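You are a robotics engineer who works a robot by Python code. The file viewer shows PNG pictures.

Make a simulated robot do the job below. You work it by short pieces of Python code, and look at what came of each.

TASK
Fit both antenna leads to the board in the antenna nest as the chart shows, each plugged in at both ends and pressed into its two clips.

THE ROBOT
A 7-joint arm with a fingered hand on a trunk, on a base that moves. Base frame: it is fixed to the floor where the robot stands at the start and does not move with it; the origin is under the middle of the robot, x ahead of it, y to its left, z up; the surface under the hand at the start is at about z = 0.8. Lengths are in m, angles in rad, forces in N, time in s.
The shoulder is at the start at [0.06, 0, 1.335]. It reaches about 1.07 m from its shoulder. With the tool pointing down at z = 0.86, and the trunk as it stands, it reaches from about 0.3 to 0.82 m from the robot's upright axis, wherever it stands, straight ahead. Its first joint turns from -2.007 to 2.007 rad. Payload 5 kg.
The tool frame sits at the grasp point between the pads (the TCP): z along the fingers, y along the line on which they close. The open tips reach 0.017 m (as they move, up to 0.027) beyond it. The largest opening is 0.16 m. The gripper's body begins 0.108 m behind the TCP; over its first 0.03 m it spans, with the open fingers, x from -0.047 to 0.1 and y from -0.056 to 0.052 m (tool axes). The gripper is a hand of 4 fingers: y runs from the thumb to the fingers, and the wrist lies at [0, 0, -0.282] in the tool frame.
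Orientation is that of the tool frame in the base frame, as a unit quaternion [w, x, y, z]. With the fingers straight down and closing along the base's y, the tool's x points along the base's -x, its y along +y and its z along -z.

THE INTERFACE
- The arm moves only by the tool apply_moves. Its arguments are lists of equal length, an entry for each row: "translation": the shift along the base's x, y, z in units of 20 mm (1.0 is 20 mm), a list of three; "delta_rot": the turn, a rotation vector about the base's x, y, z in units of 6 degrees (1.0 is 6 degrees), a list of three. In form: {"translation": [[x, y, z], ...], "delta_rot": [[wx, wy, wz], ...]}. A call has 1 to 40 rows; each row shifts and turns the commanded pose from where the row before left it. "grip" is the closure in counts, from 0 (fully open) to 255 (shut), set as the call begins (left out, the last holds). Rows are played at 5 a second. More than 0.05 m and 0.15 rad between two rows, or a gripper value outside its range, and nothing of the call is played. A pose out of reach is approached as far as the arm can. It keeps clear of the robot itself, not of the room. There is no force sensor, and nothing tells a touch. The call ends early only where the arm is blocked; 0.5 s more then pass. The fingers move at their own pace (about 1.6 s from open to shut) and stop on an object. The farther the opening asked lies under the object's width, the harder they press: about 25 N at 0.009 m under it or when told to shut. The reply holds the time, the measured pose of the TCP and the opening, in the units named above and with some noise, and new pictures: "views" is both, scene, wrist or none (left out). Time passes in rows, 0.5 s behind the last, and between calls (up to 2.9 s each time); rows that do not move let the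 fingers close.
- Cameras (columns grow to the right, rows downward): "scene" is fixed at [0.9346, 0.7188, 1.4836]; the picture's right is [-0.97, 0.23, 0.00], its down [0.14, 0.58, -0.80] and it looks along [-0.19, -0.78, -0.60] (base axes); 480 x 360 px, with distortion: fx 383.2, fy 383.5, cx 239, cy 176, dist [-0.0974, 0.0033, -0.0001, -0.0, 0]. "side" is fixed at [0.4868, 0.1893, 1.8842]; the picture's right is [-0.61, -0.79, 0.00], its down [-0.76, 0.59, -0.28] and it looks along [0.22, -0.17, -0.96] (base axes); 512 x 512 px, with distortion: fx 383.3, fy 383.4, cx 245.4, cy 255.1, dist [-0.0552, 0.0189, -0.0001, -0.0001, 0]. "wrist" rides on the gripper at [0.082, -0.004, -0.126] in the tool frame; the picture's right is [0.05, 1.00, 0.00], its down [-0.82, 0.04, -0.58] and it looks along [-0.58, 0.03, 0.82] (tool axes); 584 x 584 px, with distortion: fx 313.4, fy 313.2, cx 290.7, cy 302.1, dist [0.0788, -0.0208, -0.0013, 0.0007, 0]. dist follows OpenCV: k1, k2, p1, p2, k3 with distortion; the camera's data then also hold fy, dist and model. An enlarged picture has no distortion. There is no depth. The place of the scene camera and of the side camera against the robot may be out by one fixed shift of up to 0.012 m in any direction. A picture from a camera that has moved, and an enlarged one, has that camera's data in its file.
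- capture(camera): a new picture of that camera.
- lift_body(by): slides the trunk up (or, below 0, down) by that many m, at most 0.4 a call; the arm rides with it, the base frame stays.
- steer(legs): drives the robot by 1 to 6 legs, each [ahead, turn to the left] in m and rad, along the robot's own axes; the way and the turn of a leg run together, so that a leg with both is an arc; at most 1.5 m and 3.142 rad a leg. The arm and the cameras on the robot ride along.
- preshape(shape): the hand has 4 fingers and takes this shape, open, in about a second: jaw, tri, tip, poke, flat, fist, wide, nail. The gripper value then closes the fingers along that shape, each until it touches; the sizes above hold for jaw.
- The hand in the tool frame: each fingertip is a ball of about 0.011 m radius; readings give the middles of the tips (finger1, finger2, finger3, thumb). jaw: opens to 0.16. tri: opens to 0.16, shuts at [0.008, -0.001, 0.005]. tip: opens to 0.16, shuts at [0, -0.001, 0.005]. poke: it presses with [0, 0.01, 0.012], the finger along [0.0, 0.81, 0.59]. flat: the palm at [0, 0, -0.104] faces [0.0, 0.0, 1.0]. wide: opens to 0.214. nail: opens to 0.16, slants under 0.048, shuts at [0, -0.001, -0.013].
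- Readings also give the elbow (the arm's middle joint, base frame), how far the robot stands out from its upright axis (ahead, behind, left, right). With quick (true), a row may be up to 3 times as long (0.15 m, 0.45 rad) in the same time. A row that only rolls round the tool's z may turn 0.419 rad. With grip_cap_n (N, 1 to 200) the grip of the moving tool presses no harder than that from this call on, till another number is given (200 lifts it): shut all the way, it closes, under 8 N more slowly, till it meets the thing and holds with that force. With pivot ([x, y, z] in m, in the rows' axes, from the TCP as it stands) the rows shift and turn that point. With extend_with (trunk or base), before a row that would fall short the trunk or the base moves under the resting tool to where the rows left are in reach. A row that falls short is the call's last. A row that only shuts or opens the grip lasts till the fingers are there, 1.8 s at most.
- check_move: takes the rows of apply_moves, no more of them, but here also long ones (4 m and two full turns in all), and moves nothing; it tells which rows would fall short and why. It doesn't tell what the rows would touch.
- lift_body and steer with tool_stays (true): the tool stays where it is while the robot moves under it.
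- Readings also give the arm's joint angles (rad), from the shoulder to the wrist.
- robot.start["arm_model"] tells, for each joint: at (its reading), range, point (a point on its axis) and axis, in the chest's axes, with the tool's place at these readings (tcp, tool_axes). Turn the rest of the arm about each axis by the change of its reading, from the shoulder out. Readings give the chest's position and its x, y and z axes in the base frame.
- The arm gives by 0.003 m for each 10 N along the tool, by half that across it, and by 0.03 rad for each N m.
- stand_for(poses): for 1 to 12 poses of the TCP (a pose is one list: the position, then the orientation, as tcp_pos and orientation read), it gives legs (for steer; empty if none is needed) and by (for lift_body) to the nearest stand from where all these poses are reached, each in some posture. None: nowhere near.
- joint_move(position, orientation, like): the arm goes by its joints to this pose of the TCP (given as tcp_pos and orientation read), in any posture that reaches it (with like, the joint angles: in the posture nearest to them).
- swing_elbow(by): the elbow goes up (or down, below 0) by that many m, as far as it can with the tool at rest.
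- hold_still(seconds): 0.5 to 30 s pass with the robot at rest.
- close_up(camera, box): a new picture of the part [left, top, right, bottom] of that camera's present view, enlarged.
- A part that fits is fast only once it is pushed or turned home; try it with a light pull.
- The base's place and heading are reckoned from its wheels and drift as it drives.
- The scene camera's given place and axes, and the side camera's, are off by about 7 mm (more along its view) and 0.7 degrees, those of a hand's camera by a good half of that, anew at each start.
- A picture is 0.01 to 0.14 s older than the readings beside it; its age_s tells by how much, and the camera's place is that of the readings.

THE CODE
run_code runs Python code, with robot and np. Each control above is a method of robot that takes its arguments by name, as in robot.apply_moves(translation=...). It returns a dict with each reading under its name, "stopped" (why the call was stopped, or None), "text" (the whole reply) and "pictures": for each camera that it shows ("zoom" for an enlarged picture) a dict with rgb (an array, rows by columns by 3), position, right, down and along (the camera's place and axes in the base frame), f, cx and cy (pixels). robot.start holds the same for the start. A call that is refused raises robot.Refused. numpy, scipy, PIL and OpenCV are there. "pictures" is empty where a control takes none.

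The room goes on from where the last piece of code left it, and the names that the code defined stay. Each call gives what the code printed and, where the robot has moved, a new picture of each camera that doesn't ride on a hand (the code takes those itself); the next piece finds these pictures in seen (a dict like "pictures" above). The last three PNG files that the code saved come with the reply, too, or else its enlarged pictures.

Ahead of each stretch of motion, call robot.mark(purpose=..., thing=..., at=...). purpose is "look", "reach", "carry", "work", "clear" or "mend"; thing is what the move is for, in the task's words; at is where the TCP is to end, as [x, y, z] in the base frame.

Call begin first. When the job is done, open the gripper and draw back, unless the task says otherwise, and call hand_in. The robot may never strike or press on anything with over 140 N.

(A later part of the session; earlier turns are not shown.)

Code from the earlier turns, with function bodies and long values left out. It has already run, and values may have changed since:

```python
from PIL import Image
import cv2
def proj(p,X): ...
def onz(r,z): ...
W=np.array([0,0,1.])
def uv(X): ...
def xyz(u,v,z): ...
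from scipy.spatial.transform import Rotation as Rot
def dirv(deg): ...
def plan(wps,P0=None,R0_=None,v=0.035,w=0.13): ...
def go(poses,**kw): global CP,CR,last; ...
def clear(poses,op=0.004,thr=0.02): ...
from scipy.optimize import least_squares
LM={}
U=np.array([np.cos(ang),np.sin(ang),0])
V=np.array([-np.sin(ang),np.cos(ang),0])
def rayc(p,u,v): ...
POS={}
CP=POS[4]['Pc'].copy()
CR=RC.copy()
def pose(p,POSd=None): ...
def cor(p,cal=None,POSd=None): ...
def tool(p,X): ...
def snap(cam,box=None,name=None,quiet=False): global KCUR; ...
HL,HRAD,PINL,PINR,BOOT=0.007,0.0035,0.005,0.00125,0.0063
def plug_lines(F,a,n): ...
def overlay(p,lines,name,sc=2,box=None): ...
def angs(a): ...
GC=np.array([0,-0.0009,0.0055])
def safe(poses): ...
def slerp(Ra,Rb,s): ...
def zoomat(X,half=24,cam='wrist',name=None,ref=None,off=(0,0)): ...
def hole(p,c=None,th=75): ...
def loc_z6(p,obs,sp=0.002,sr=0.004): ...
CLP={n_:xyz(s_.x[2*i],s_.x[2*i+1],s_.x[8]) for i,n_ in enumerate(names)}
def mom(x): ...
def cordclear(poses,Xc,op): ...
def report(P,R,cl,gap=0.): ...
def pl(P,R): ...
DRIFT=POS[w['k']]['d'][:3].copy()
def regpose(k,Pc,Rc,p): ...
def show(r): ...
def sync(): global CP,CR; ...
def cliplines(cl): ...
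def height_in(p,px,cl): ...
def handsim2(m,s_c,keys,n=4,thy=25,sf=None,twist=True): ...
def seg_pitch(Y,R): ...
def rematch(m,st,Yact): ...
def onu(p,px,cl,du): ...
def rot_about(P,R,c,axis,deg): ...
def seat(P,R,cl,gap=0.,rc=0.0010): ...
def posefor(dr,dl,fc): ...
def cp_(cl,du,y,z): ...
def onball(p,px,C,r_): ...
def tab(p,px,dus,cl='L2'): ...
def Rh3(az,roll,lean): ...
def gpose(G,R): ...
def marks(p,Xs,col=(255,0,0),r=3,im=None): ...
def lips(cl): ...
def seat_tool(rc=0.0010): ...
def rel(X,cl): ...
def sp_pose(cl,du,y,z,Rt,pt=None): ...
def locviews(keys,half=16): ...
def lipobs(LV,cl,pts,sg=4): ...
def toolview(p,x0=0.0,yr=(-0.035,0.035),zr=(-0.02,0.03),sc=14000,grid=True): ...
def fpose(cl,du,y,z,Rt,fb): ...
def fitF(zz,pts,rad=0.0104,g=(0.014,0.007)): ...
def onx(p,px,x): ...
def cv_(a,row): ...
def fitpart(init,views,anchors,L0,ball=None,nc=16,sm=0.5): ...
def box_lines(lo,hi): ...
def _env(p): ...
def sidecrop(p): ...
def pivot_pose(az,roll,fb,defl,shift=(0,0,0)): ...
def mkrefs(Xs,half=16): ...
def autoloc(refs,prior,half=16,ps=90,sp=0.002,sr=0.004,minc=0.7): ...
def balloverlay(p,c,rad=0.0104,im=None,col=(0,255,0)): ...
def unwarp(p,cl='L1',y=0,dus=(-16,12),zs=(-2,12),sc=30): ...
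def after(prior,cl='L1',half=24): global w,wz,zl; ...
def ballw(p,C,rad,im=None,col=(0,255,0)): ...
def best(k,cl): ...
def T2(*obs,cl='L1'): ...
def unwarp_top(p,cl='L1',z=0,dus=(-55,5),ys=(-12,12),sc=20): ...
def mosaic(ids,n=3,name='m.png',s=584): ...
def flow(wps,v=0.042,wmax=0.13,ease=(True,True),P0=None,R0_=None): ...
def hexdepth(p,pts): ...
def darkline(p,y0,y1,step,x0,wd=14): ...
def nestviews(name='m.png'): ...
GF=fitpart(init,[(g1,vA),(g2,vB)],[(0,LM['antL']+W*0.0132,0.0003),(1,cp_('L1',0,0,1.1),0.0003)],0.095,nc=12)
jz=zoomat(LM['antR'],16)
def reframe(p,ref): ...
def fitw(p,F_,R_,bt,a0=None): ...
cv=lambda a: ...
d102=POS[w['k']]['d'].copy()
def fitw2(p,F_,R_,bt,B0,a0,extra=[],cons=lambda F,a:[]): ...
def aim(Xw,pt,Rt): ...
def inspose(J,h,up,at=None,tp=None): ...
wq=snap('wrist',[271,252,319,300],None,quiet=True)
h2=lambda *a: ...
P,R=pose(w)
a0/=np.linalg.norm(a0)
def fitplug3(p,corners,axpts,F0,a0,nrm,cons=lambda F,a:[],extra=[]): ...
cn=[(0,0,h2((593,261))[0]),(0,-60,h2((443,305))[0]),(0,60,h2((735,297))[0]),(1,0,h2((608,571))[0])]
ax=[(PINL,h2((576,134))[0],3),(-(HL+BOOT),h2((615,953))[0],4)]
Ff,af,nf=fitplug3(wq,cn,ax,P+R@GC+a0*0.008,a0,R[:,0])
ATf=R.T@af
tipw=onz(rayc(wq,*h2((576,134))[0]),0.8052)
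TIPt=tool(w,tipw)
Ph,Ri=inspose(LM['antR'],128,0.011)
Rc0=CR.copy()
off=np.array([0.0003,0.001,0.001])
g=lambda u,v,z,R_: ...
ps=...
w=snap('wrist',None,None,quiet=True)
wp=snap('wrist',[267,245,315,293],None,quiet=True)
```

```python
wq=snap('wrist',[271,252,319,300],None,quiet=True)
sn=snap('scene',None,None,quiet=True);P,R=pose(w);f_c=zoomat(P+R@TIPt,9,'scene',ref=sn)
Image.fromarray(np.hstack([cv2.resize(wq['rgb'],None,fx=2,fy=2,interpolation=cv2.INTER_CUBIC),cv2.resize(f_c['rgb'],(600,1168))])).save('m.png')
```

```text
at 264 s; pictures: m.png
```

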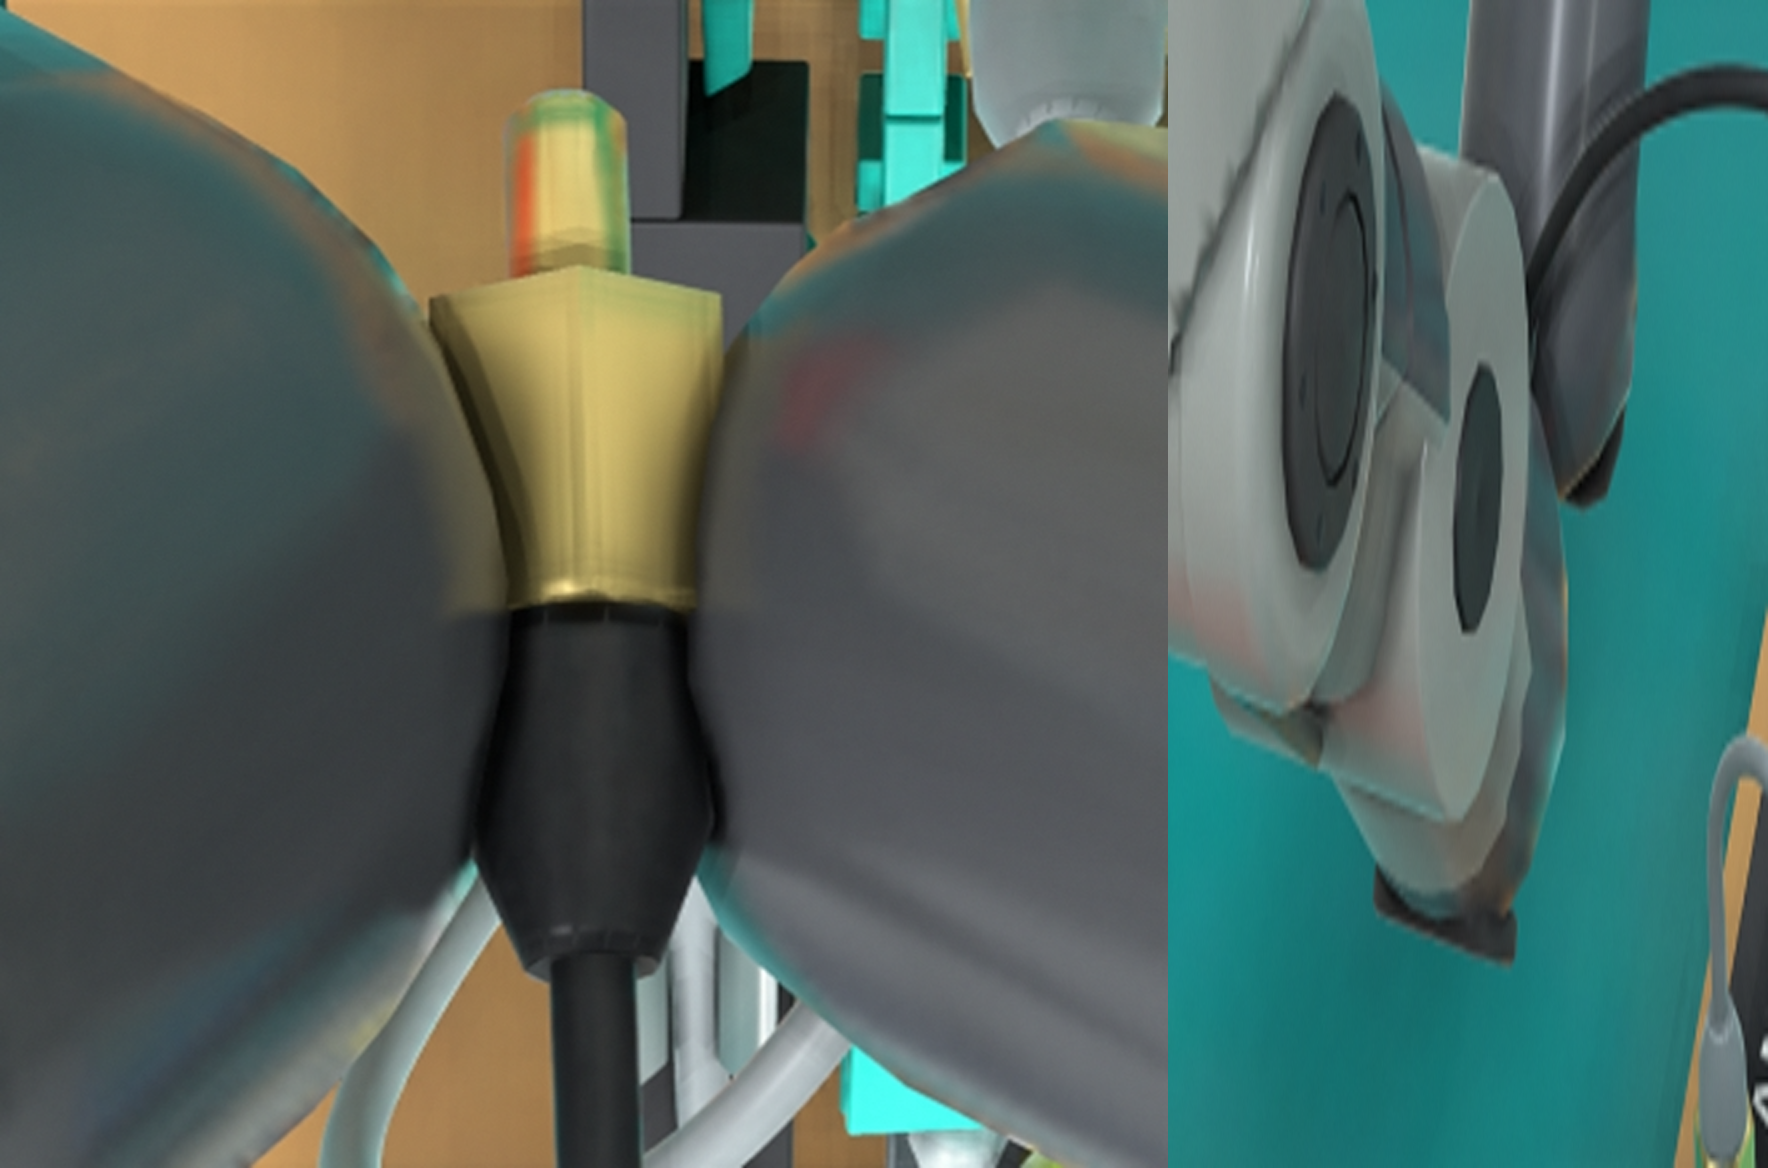

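```python
cn=[(0,0,h2((581,265))[0]),(0,-60,h2((430,298))[0]),(0,60,h2((722,295))[0]),(1,0,h2((588,587))[0])]
ax=[(PINL,h2((566,112))[0],3),(-(HL+BOOT),h2((594,966))[0],4)]
def online(F,a,off=0.0008,sg=0.0004):
    e=np.cross([0,1,0],pose(w)[1].T@a);e/=np.linalg.norm(e);return [((tool(w,F)-GC)@e-off)/sg]
Ff,af,nf=fitplug3(wq,cn,ax,P+R@GC+R@ATf*0.008,R@ATf,R[:,0],cons=online)
TIPt=tool(w,Ff+af*PINL);ATf=R.T@af;print('pinch at',(TIPt-GC)@ATf)
Ph,Ri=inspose(LM['antR'],125,0.011);clear([inspose(LM['antR'],125,-0.0045)],0.005,0.015)
ps=flow([(*g(0.142,0.0,0.905,slerp(CR,Ri,0.6)),0.02),(Ph-off+W*0.012+U*0.002,Ri,0.02),(Ph-off,Ri,0.008)],wmax=0.12)
clear(ps,0.0065,0.008);cordclear(ps,GF,0.0065);safe(ps)
go(ps,grip_cap_n=12)
def insviews(J,others,prior):
    global w,wq,f_c,LVI
    w=snap('wrist',None,None,quiet=True);POS[w['k']]['d']=prior.copy()
    wq=snap('wrist',[271,252,319,300],None,quiet=True)
    sn=snap('scene',None,None,quiet=True);f_c=zoomat(LM[J]+W*0.007,9,'scene',ref=sn)
    LVI={k:zoomat(LM[k],16) for k in [J]+others}
    ims=[marks(LVI[k],[LM[k]]) for k in LVI]+[w['rgb']]
    mosaic(ims,n=min(3,len(ims)),name='u.png')
    Image.fromarray(np.hstack([cv2.resize(wq['rgb'],None,fx=1.5,fy=1.5,interpolation=cv2.INTER_CUBIC),np.vstack([cv2.resize(marks(f_c,[LM[J]],r=1),None,fx=2,fy=2,interpolation=cv2.INTER_CUBIC),np.zeros((160,960,3),np.uint8)])])).save('m.png')
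insviews('antR',['cam','sFR'],d102)
```

```text
res [-0.4  0.9  0.3  0.2 -0.1  0.1  0.3  0.4  0.1 -0.3 -0.6 -4.8  1. ]
  tip tool [ 8.4 -0.6 13.3] axis [ 0.658 -0.058  0.751] tip [0.1561 0.0394 0.9034] az 5.9 droop 55.8
pinch at 0.011305665721979705
clear {('nails', 'frame'): (0.0013, 0), ('nails', 'board'): (0.0001, 0), ('nails', 'antR'): (0.0065, 0), ('thtip', 'frame'): (0.0025, 0), ('thtip', 'board'): (0.0099, 0), ('thtip', 'antR'): (-0.0005, 0), ('ftip', 'frame'): (0.0034, 0), ('ftip', 'board'): (0.0022, 0), ('ftip', 'antR'): (-0.001, 0)}
flow 12 max step 0.01 0.118
clear {}
cord clearance {}
rows 12 net turn 61.3
t 267.0 stopped None uv [ 0.1314 -0.0274  0.8795] err mm [-1.3  1.2  0.3] deg [ 0.12 -0.26  0.27]
 open 0.0026 tips [[0.0304, 0.0964, 0.0036], [-0.0004, 0.0103, 0.0064], [-0.0294, 0.1084, -0.0028], [0.0, -0.0145, 0.0045]] q [0.456, 1.265, 0.089, 1.381, 0.227, 1.222, 1.831] elbow [ 0.04 -0.21  1.42]
pose 109 reading-chain [-1.3  1.2  0.3] cam-chain [-2.7  1.9 -0.3] [ 0.12 -0.26  0.27]
at 267 s; pictures: scene, side, u.png, m.png
```

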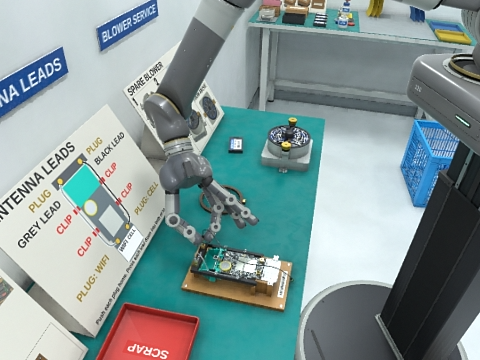

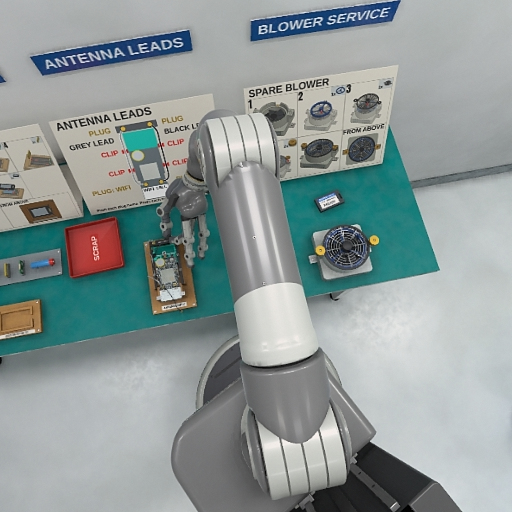

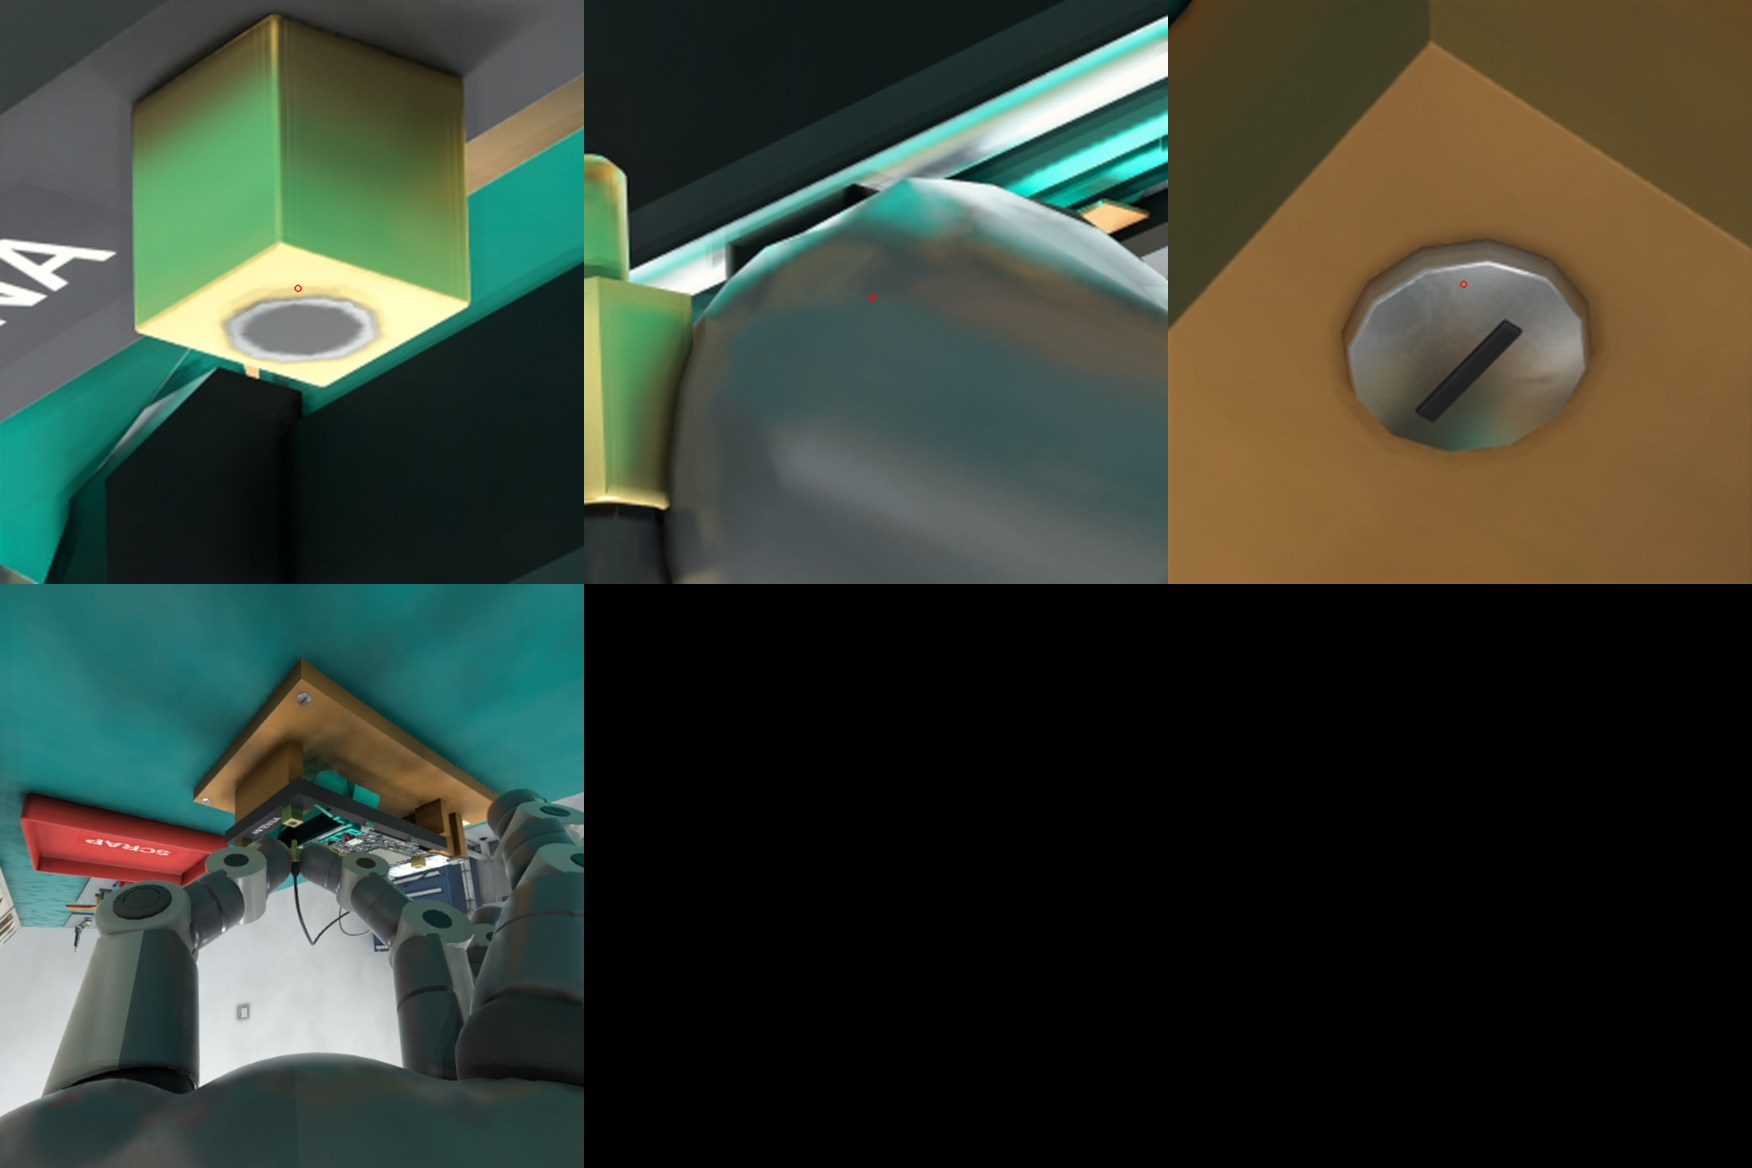

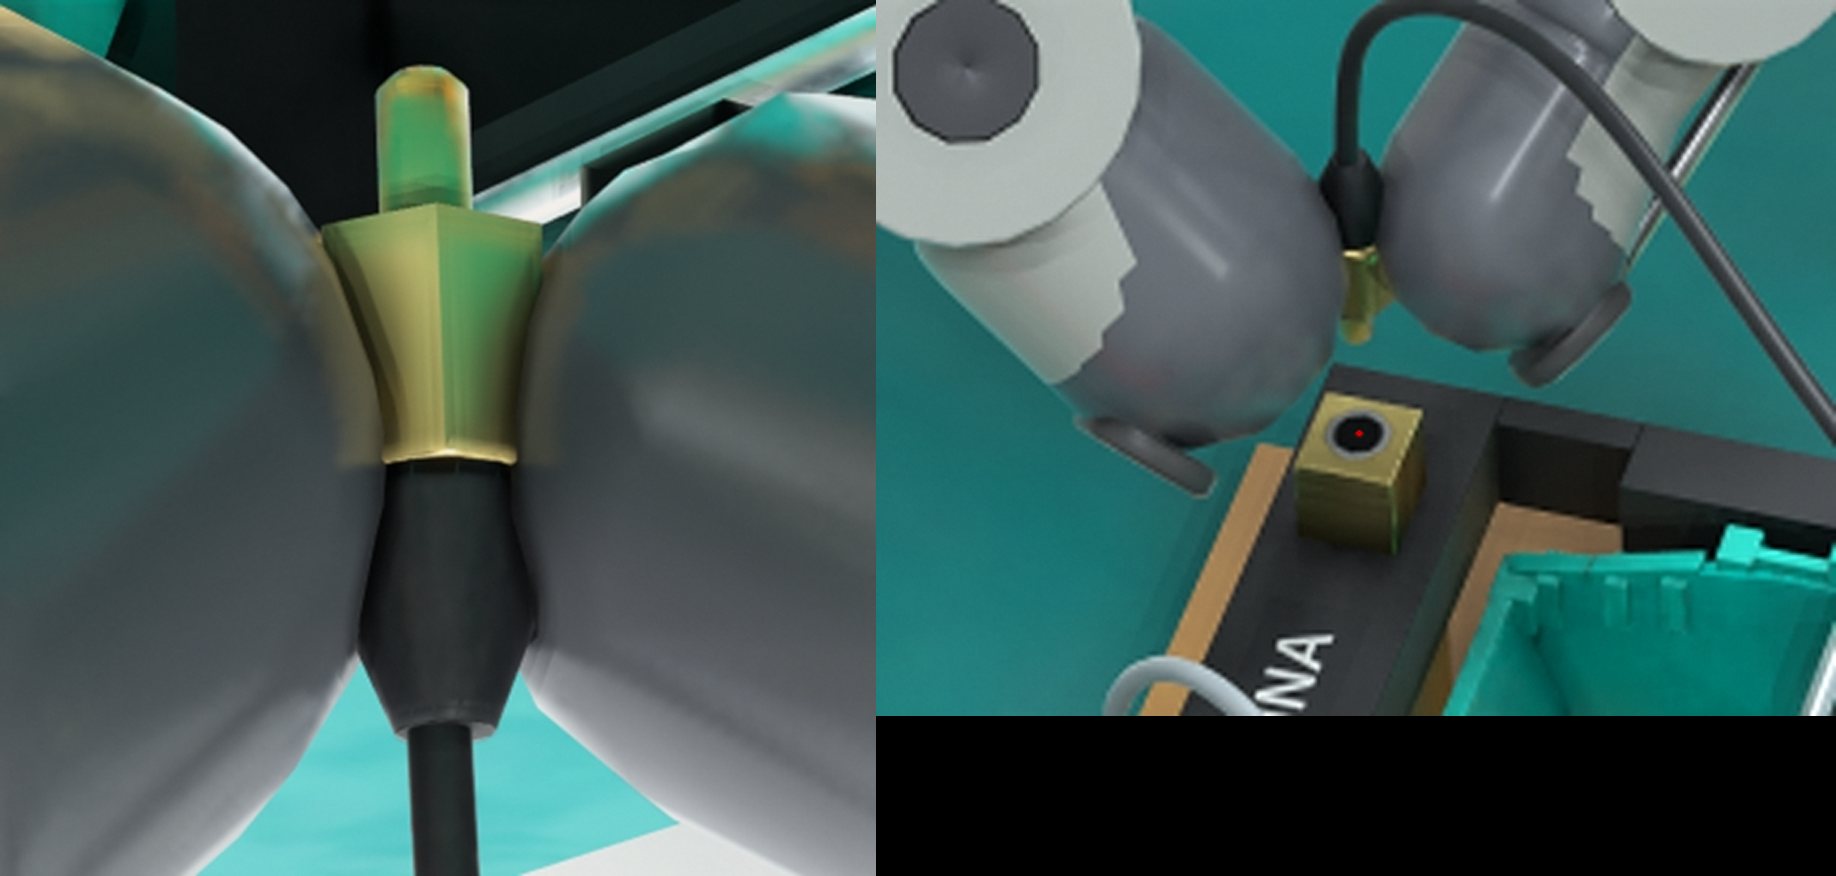

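```python
loc_z6(w,[(LM['antR'],(302,328),LVI['antR'],3),(LM['sFR'],(300,370),LVI['sFR'],6)])
LVI.update({k:zoomat(LM[k],16) for k in ('sFL','cell')});LVI['R1']=zoomat(CLP['R1']+W*0.003,16)
mosaic([marks(LVI[k],[LM[k]]) for k in('sFL','cell')]+[marks(LVI['R1'],lips('R1'))],name='u.png')
```

```text
loc [ 0.81 -1.79  0.42  0.02 -1.83  1.26] [ 0.2  0.1 -0.4 -0.3]
at 267 s; pictures: u.png
```

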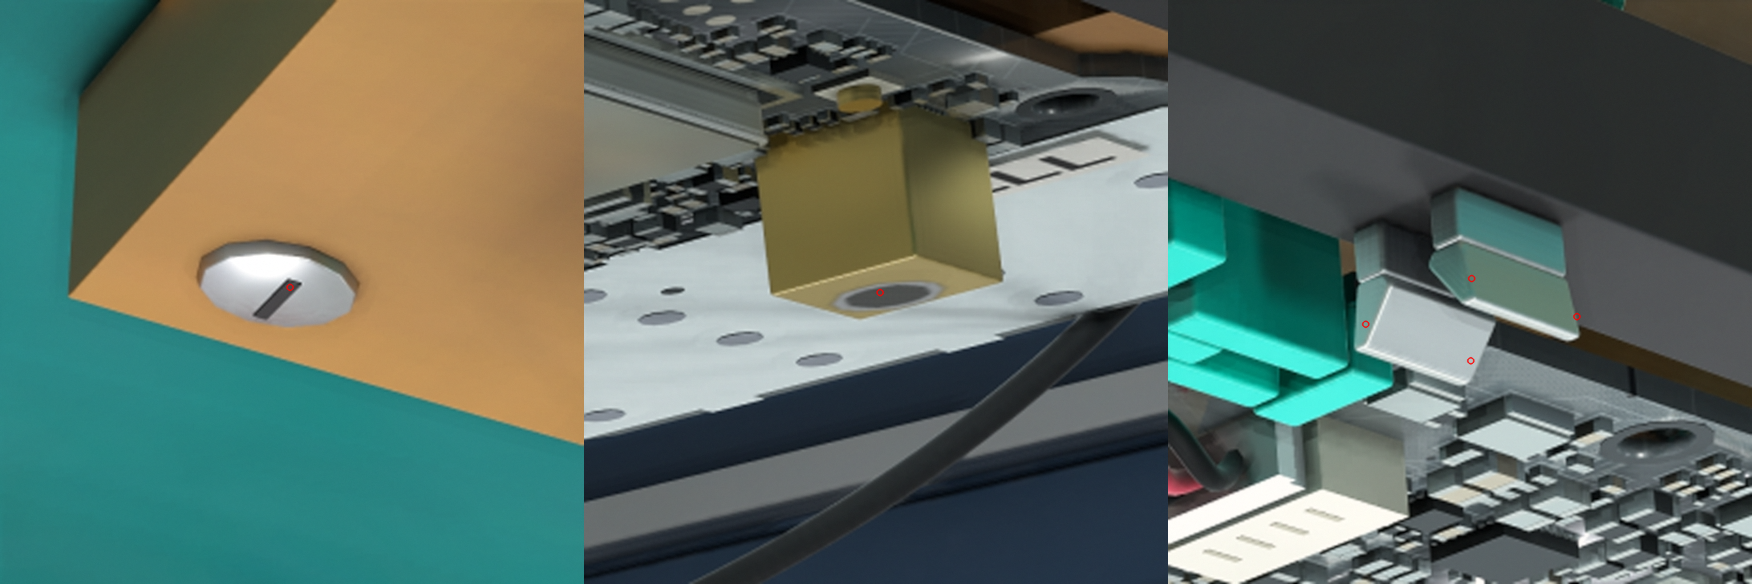

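```python
loc_z6(w,[(LM['antR'],(302,328),LVI['antR'],1.5),(LM['sFR'],(300,370),LVI['sFR'],10),(LM['sFL'],(277,299),LVI['sFL'],8),(LM['cell'],(304,295),LVI['cell'],6)])
h15=lambda *a:[(x/1.5-0.17,y/1.5-0.17) for x,y in a]
P,R=pose(w)
cn=[(0,0,h15((437,203))[0]),(0,-60,h15((322,226))[0]),(0,60,h15((542,224))[0]),(1,0,h15((446,446))[0])]
ax=[(PINL,h15((423,82))[0],3),(-(HL+BOOT),h15((443,729))[0],8)]
hc=hole(f_c,proj(cor(f_c),LM['antR']),th=45) if False else None
ds=np.array([(1358-876)/2,433/2])-proj(cor(f_c),LM['antR']);print('scene hole offset',ds)
ex=[(f_c,PINL,np.array([(1357-876)/2,334/2])-ds,1.2),(f_c,-(HL+BOOT),np.array([(1349-876)/2,158/2])-ds,1.2)]
Ff,af,nf=fitplug3(wq,cn,ax,P+R@TIPt-R@ATf*PINL,R@ATf,R[:,0],extra=ex)
tip=Ff+af*PINL;print('tip - hole',((uv(tip)-uv(LM['antR']))*1e3).round(2),'tilt',np.degrees(np.arccos(-af[2])))
print('pinch at',(tool(w,tip)-GC)@(R.T@af))
Image.fromarray(np.hstack([overlay(wq,plug_lines(Ff,af,nf),None,sc=1),np.vstack([overlay(f_c,plug_lines(Ff,af,nf),None,sc=2,box=[130,20,380,260]),np.zeros((104,500,3),np.uint8)])])).save('m.png')
```

```text
loc [ 0.72 -1.07  0.14 -3.23 -0.01  0.93] [ 0.1  0.3 -0.7 -1.   0.8 -0.7 -0.4 -0.1]
scene hole offset [-0.1034  0.2393]
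res [-0.2  0.4  1.   0.7 -0.4  0.1  0.  -1.2 -0.1  0.8  0.2 -2.6 -0.9 -1.7 -0.6  1.7]
  tip tool [ 8.1 -0.6 13.6] axis [ 0.66  -0.069  0.748] tip [ 0.1313 -0.0261  0.8638] az 8.6 droop 89.2
tip - hole [ 0.13 -1.08 10.03] tilt 0.8190984953085871
pinch at 0.011385314163045002
at 267 s; pictures: m.png
```

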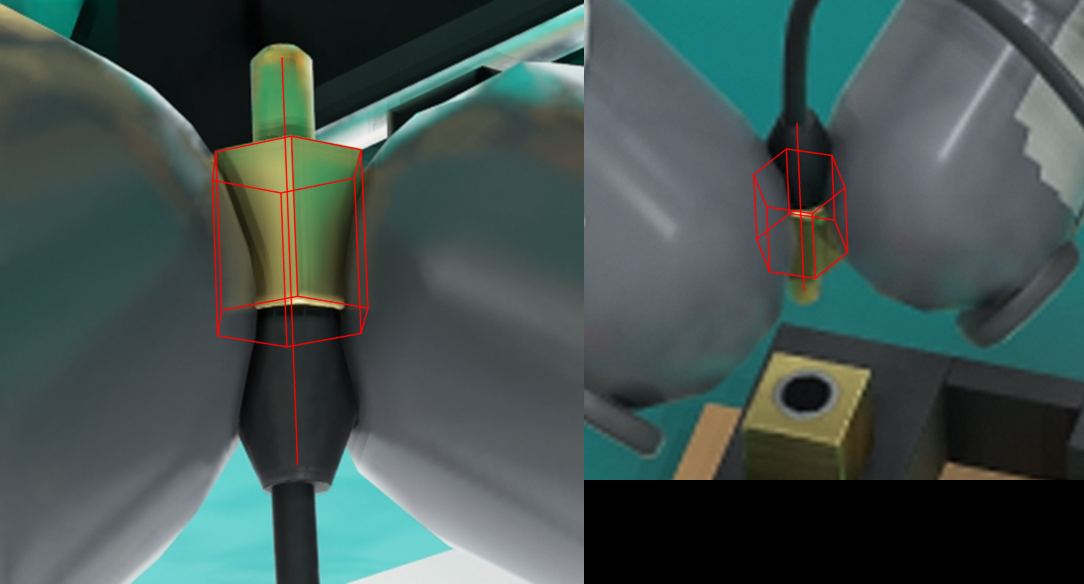

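```python
d109=POS[w['k']]['d'].copy();TIPt=tool(w,tip);ATf=pose(w)[1].T@af
dP=LM['antR']+W*0.0015-tip
go(plan([(CP+dP,CR.copy(),0.003)]))
def jackviews(J,prior,others=()):
    global w,wq,f_c,jz
    w=snap('wrist',None,None,quiet=True);POS[w['k']]['d']=prior.copy()
    wq=zoomat(LM[J]+W*0.002,20)
    sn=snap('scene',None,None,quiet=True);f_c=zoomat(LM[J]+W*0.003,7,'scene',ref=sn)
    Image.fromarray(np.hstack([cv2.resize(wq['rgb'],None,fx=1.5,fy=1.5,interpolation=cv2.INTER_CUBIC),np.vstack([cv2.resize(f_c['rgb'],None,fx=2,fy=2,interpolation=cv2.INTER_CUBIC),np.zeros((160,960,3),np.uint8)])])).save('m.png')
    print('model: hole',proj(cor(wq),LM[J])*1.5,'tip',proj(cor(wq),pose(w)[0]+pose(w)[1]@TIPt)*1.5,'scene hole',proj(cor(f_c),LM[J])*2+[876,0])
jackviews('antR',d109)
```

```text
t 268.1 stopped None uv [ 0.1302 -0.0265  0.8731] err mm [-2.3  1.4  2.4] deg [ 0.04 -0.19  0.3 ]
 open 0.0025 tips [[0.0304, 0.097, 0.0029], [-0.0004, 0.0103, 0.0064], [-0.0294, 0.1084, -0.0028], [0.0, -0.0145, 0.0045]] q [0.452, 1.283, 0.087, 1.367, 0.23, 1.216, 1.831] elbow [ 0.04 -0.21  1.41]
pose 110 reading-chain [-2.3  1.4  2.4] cam-chain [-1.9  2.4  1.9] [ 0.04 -0.19  0.3 ]
model: hole [438.1323 353.7833] tip [441.422  450.8853] scene hole [1356.8069  374.9214]
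at 268 s; pictures: scene, side, m.png
```

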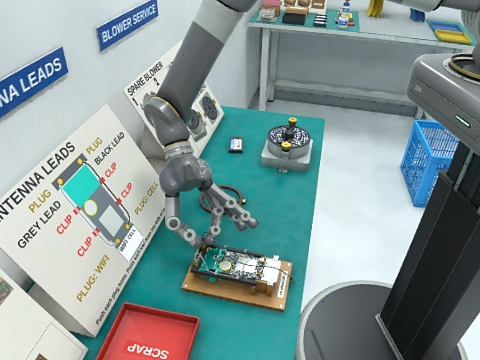

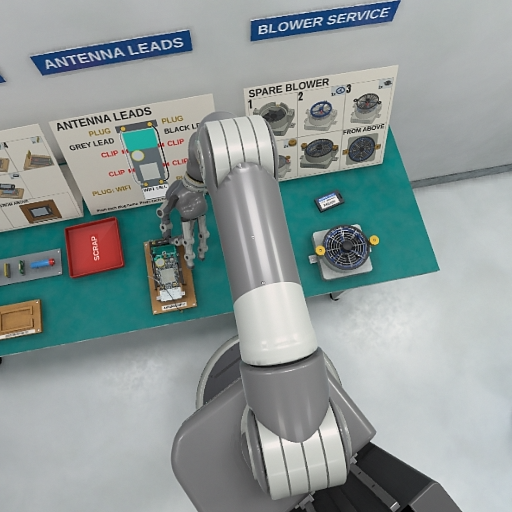

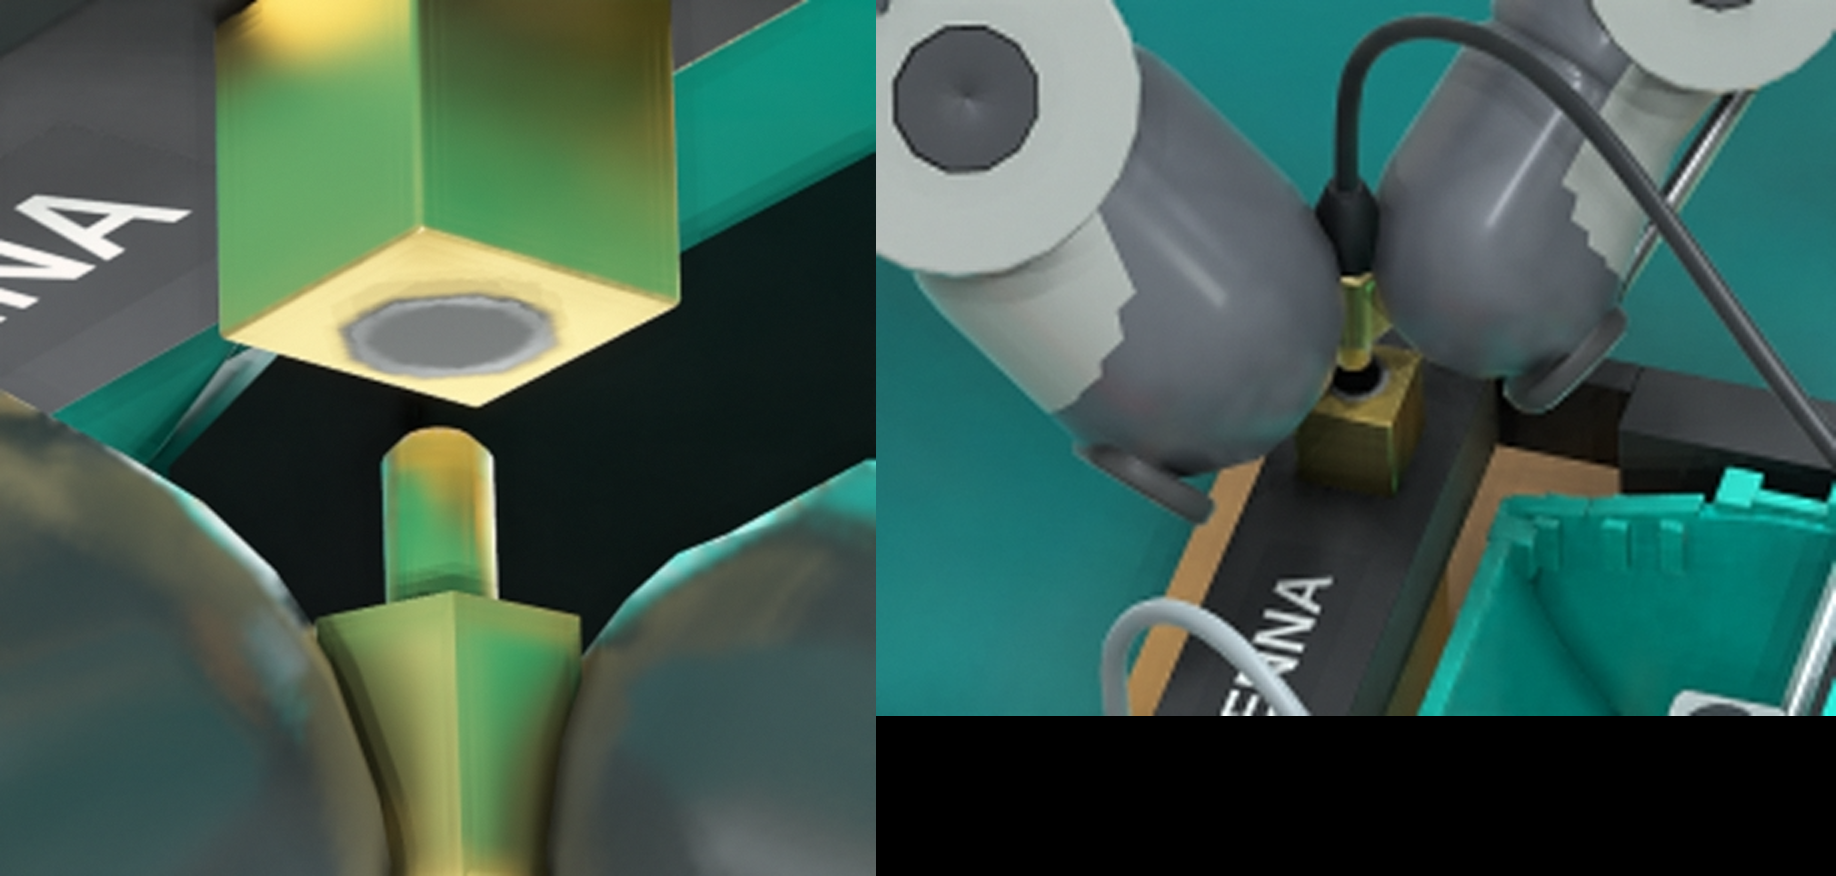

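```python
def offs(J,views):
    """views: (pic,scale,hole px,tip px,sigma)"""
    def f(x): return np.ravel([((proj(cor(p),LM[J]+U*x[0]*1e-3+V*x[1]*1e-3+W*x[2]*1e-3)-proj(cor(p),LM[J]))*s-(np.array(t)-np.array(h)))/sg for p,s,h,t,sg in views])
    s=least_squares(f,[0,0,1.]);print('tip - hole (u,v,z) mm',s.x.round(2),'res',s.fun.round(1));return s.x
o=offs('antR',[(wq,1.5,(450,335),(438,447),3),(f_c,2,(1357,376),(1355,359),2)])
```

```text
tip - hole (u,v,z) mm [-0.11  0.68  2.56] res [ 0.2  0.  -0.4  0.2]
at 268 s; pictures: none, as the robot has not moved
```

```python
robot.mark(purpose='work',thing='black lead, far plug into the right antenna jack',at=[float(x) for x in CP-W*0.007-DRIFT])
P1=CP+U*0.00011-V*0.0007-W*0.0012
go(plan([(P1,CR.copy(),0.0008),(P1-W*0.0052,CR.copy(),0.0011)]))
jackviews('antR',d109)
```

```text
t 269.8 stopped None uv [ 0.132  -0.0274  0.8663] err mm [-0.9  0.5  2. ] deg [ 0.07 -0.31  0.18]
 open 0.0024 tips [[0.0304, 0.097, 0.0029], [-0.0004, 0.0103, 0.0064], [-0.0294, 0.1084, -0.0028], [0.0, -0.0145, 0.0045]] q [0.454, 1.297, 0.087, 1.358, 0.234, 1.213, 1.827] elbow [ 0.04 -0.21  1.4 ]
pose 111 reading-chain [-0.9  0.5  2. ] cam-chain [-3.   2.3  0.7] [ 0.07 -0.31  0.18]
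model: hole [431.0197 353.0213] tip [440.5242 168.1391] scene hole [1356.8069  374.9214]
at 270 s; pictures: scene, side, m.png
```

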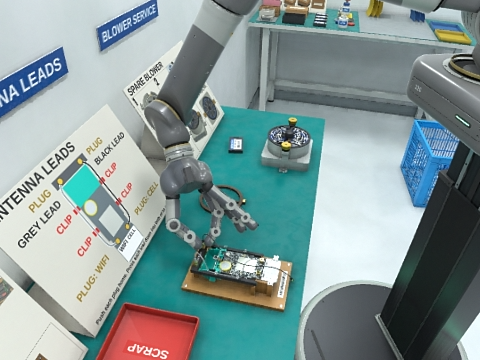

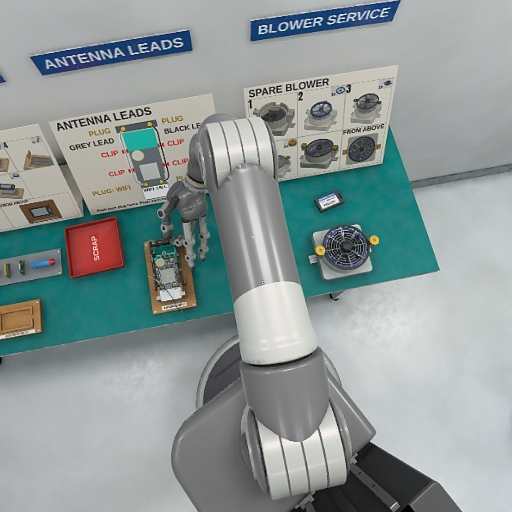

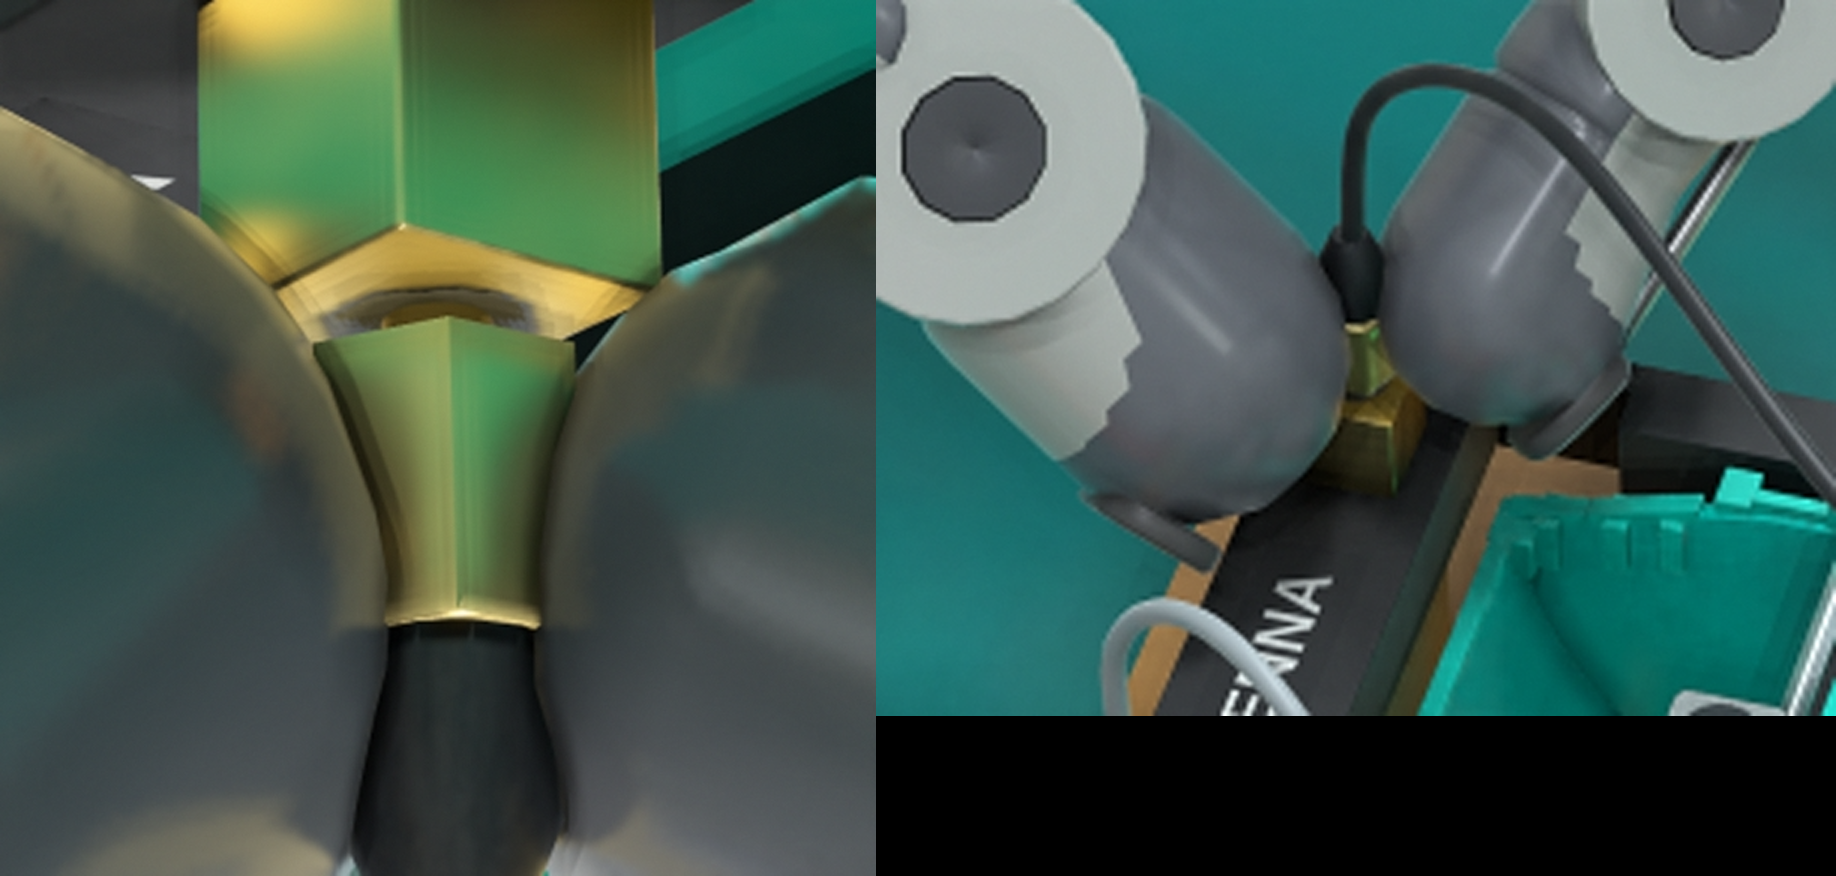

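```python
wq111=wq;Pseat=CP.copy()
go(plan([(CP-W*0.0055+dirv(35)*0.0002,CR.copy(),0.0014)]))
jackviews('antR',d109)
mosaic([82,84,86,wq111,wq],name='u.png')
```

```text
t 270.9 stopped None uv [ 0.1313 -0.0247  0.863 ] err mm [-0.5  3.2  4.2] deg [ 0.23 -0.45  0.11]
 open 0.0035 tips [[0.0304, 0.0949, 0.0042], [-0.0004, 0.01, 0.0054], [-0.0291, 0.1, 0.0032], [0.0, -0.0129, 0.0031]] q [0.454, 1.306, 0.087, 1.349, 0.236, 1.213, 1.824] elbow [ 0.03 -0.21  1.4 ]
pose 112 reading-chain [-0.5  3.2  4.2] cam-chain [-2.4  2.7  3.6] [ 0.23 -0.45  0.11]
model: hole [436.2699 351.1522] tip [418.922   -7.0647] scene hole [1356.8069  374.9214]
at 271 s; pictures: scene, side, m.png, u.png
```

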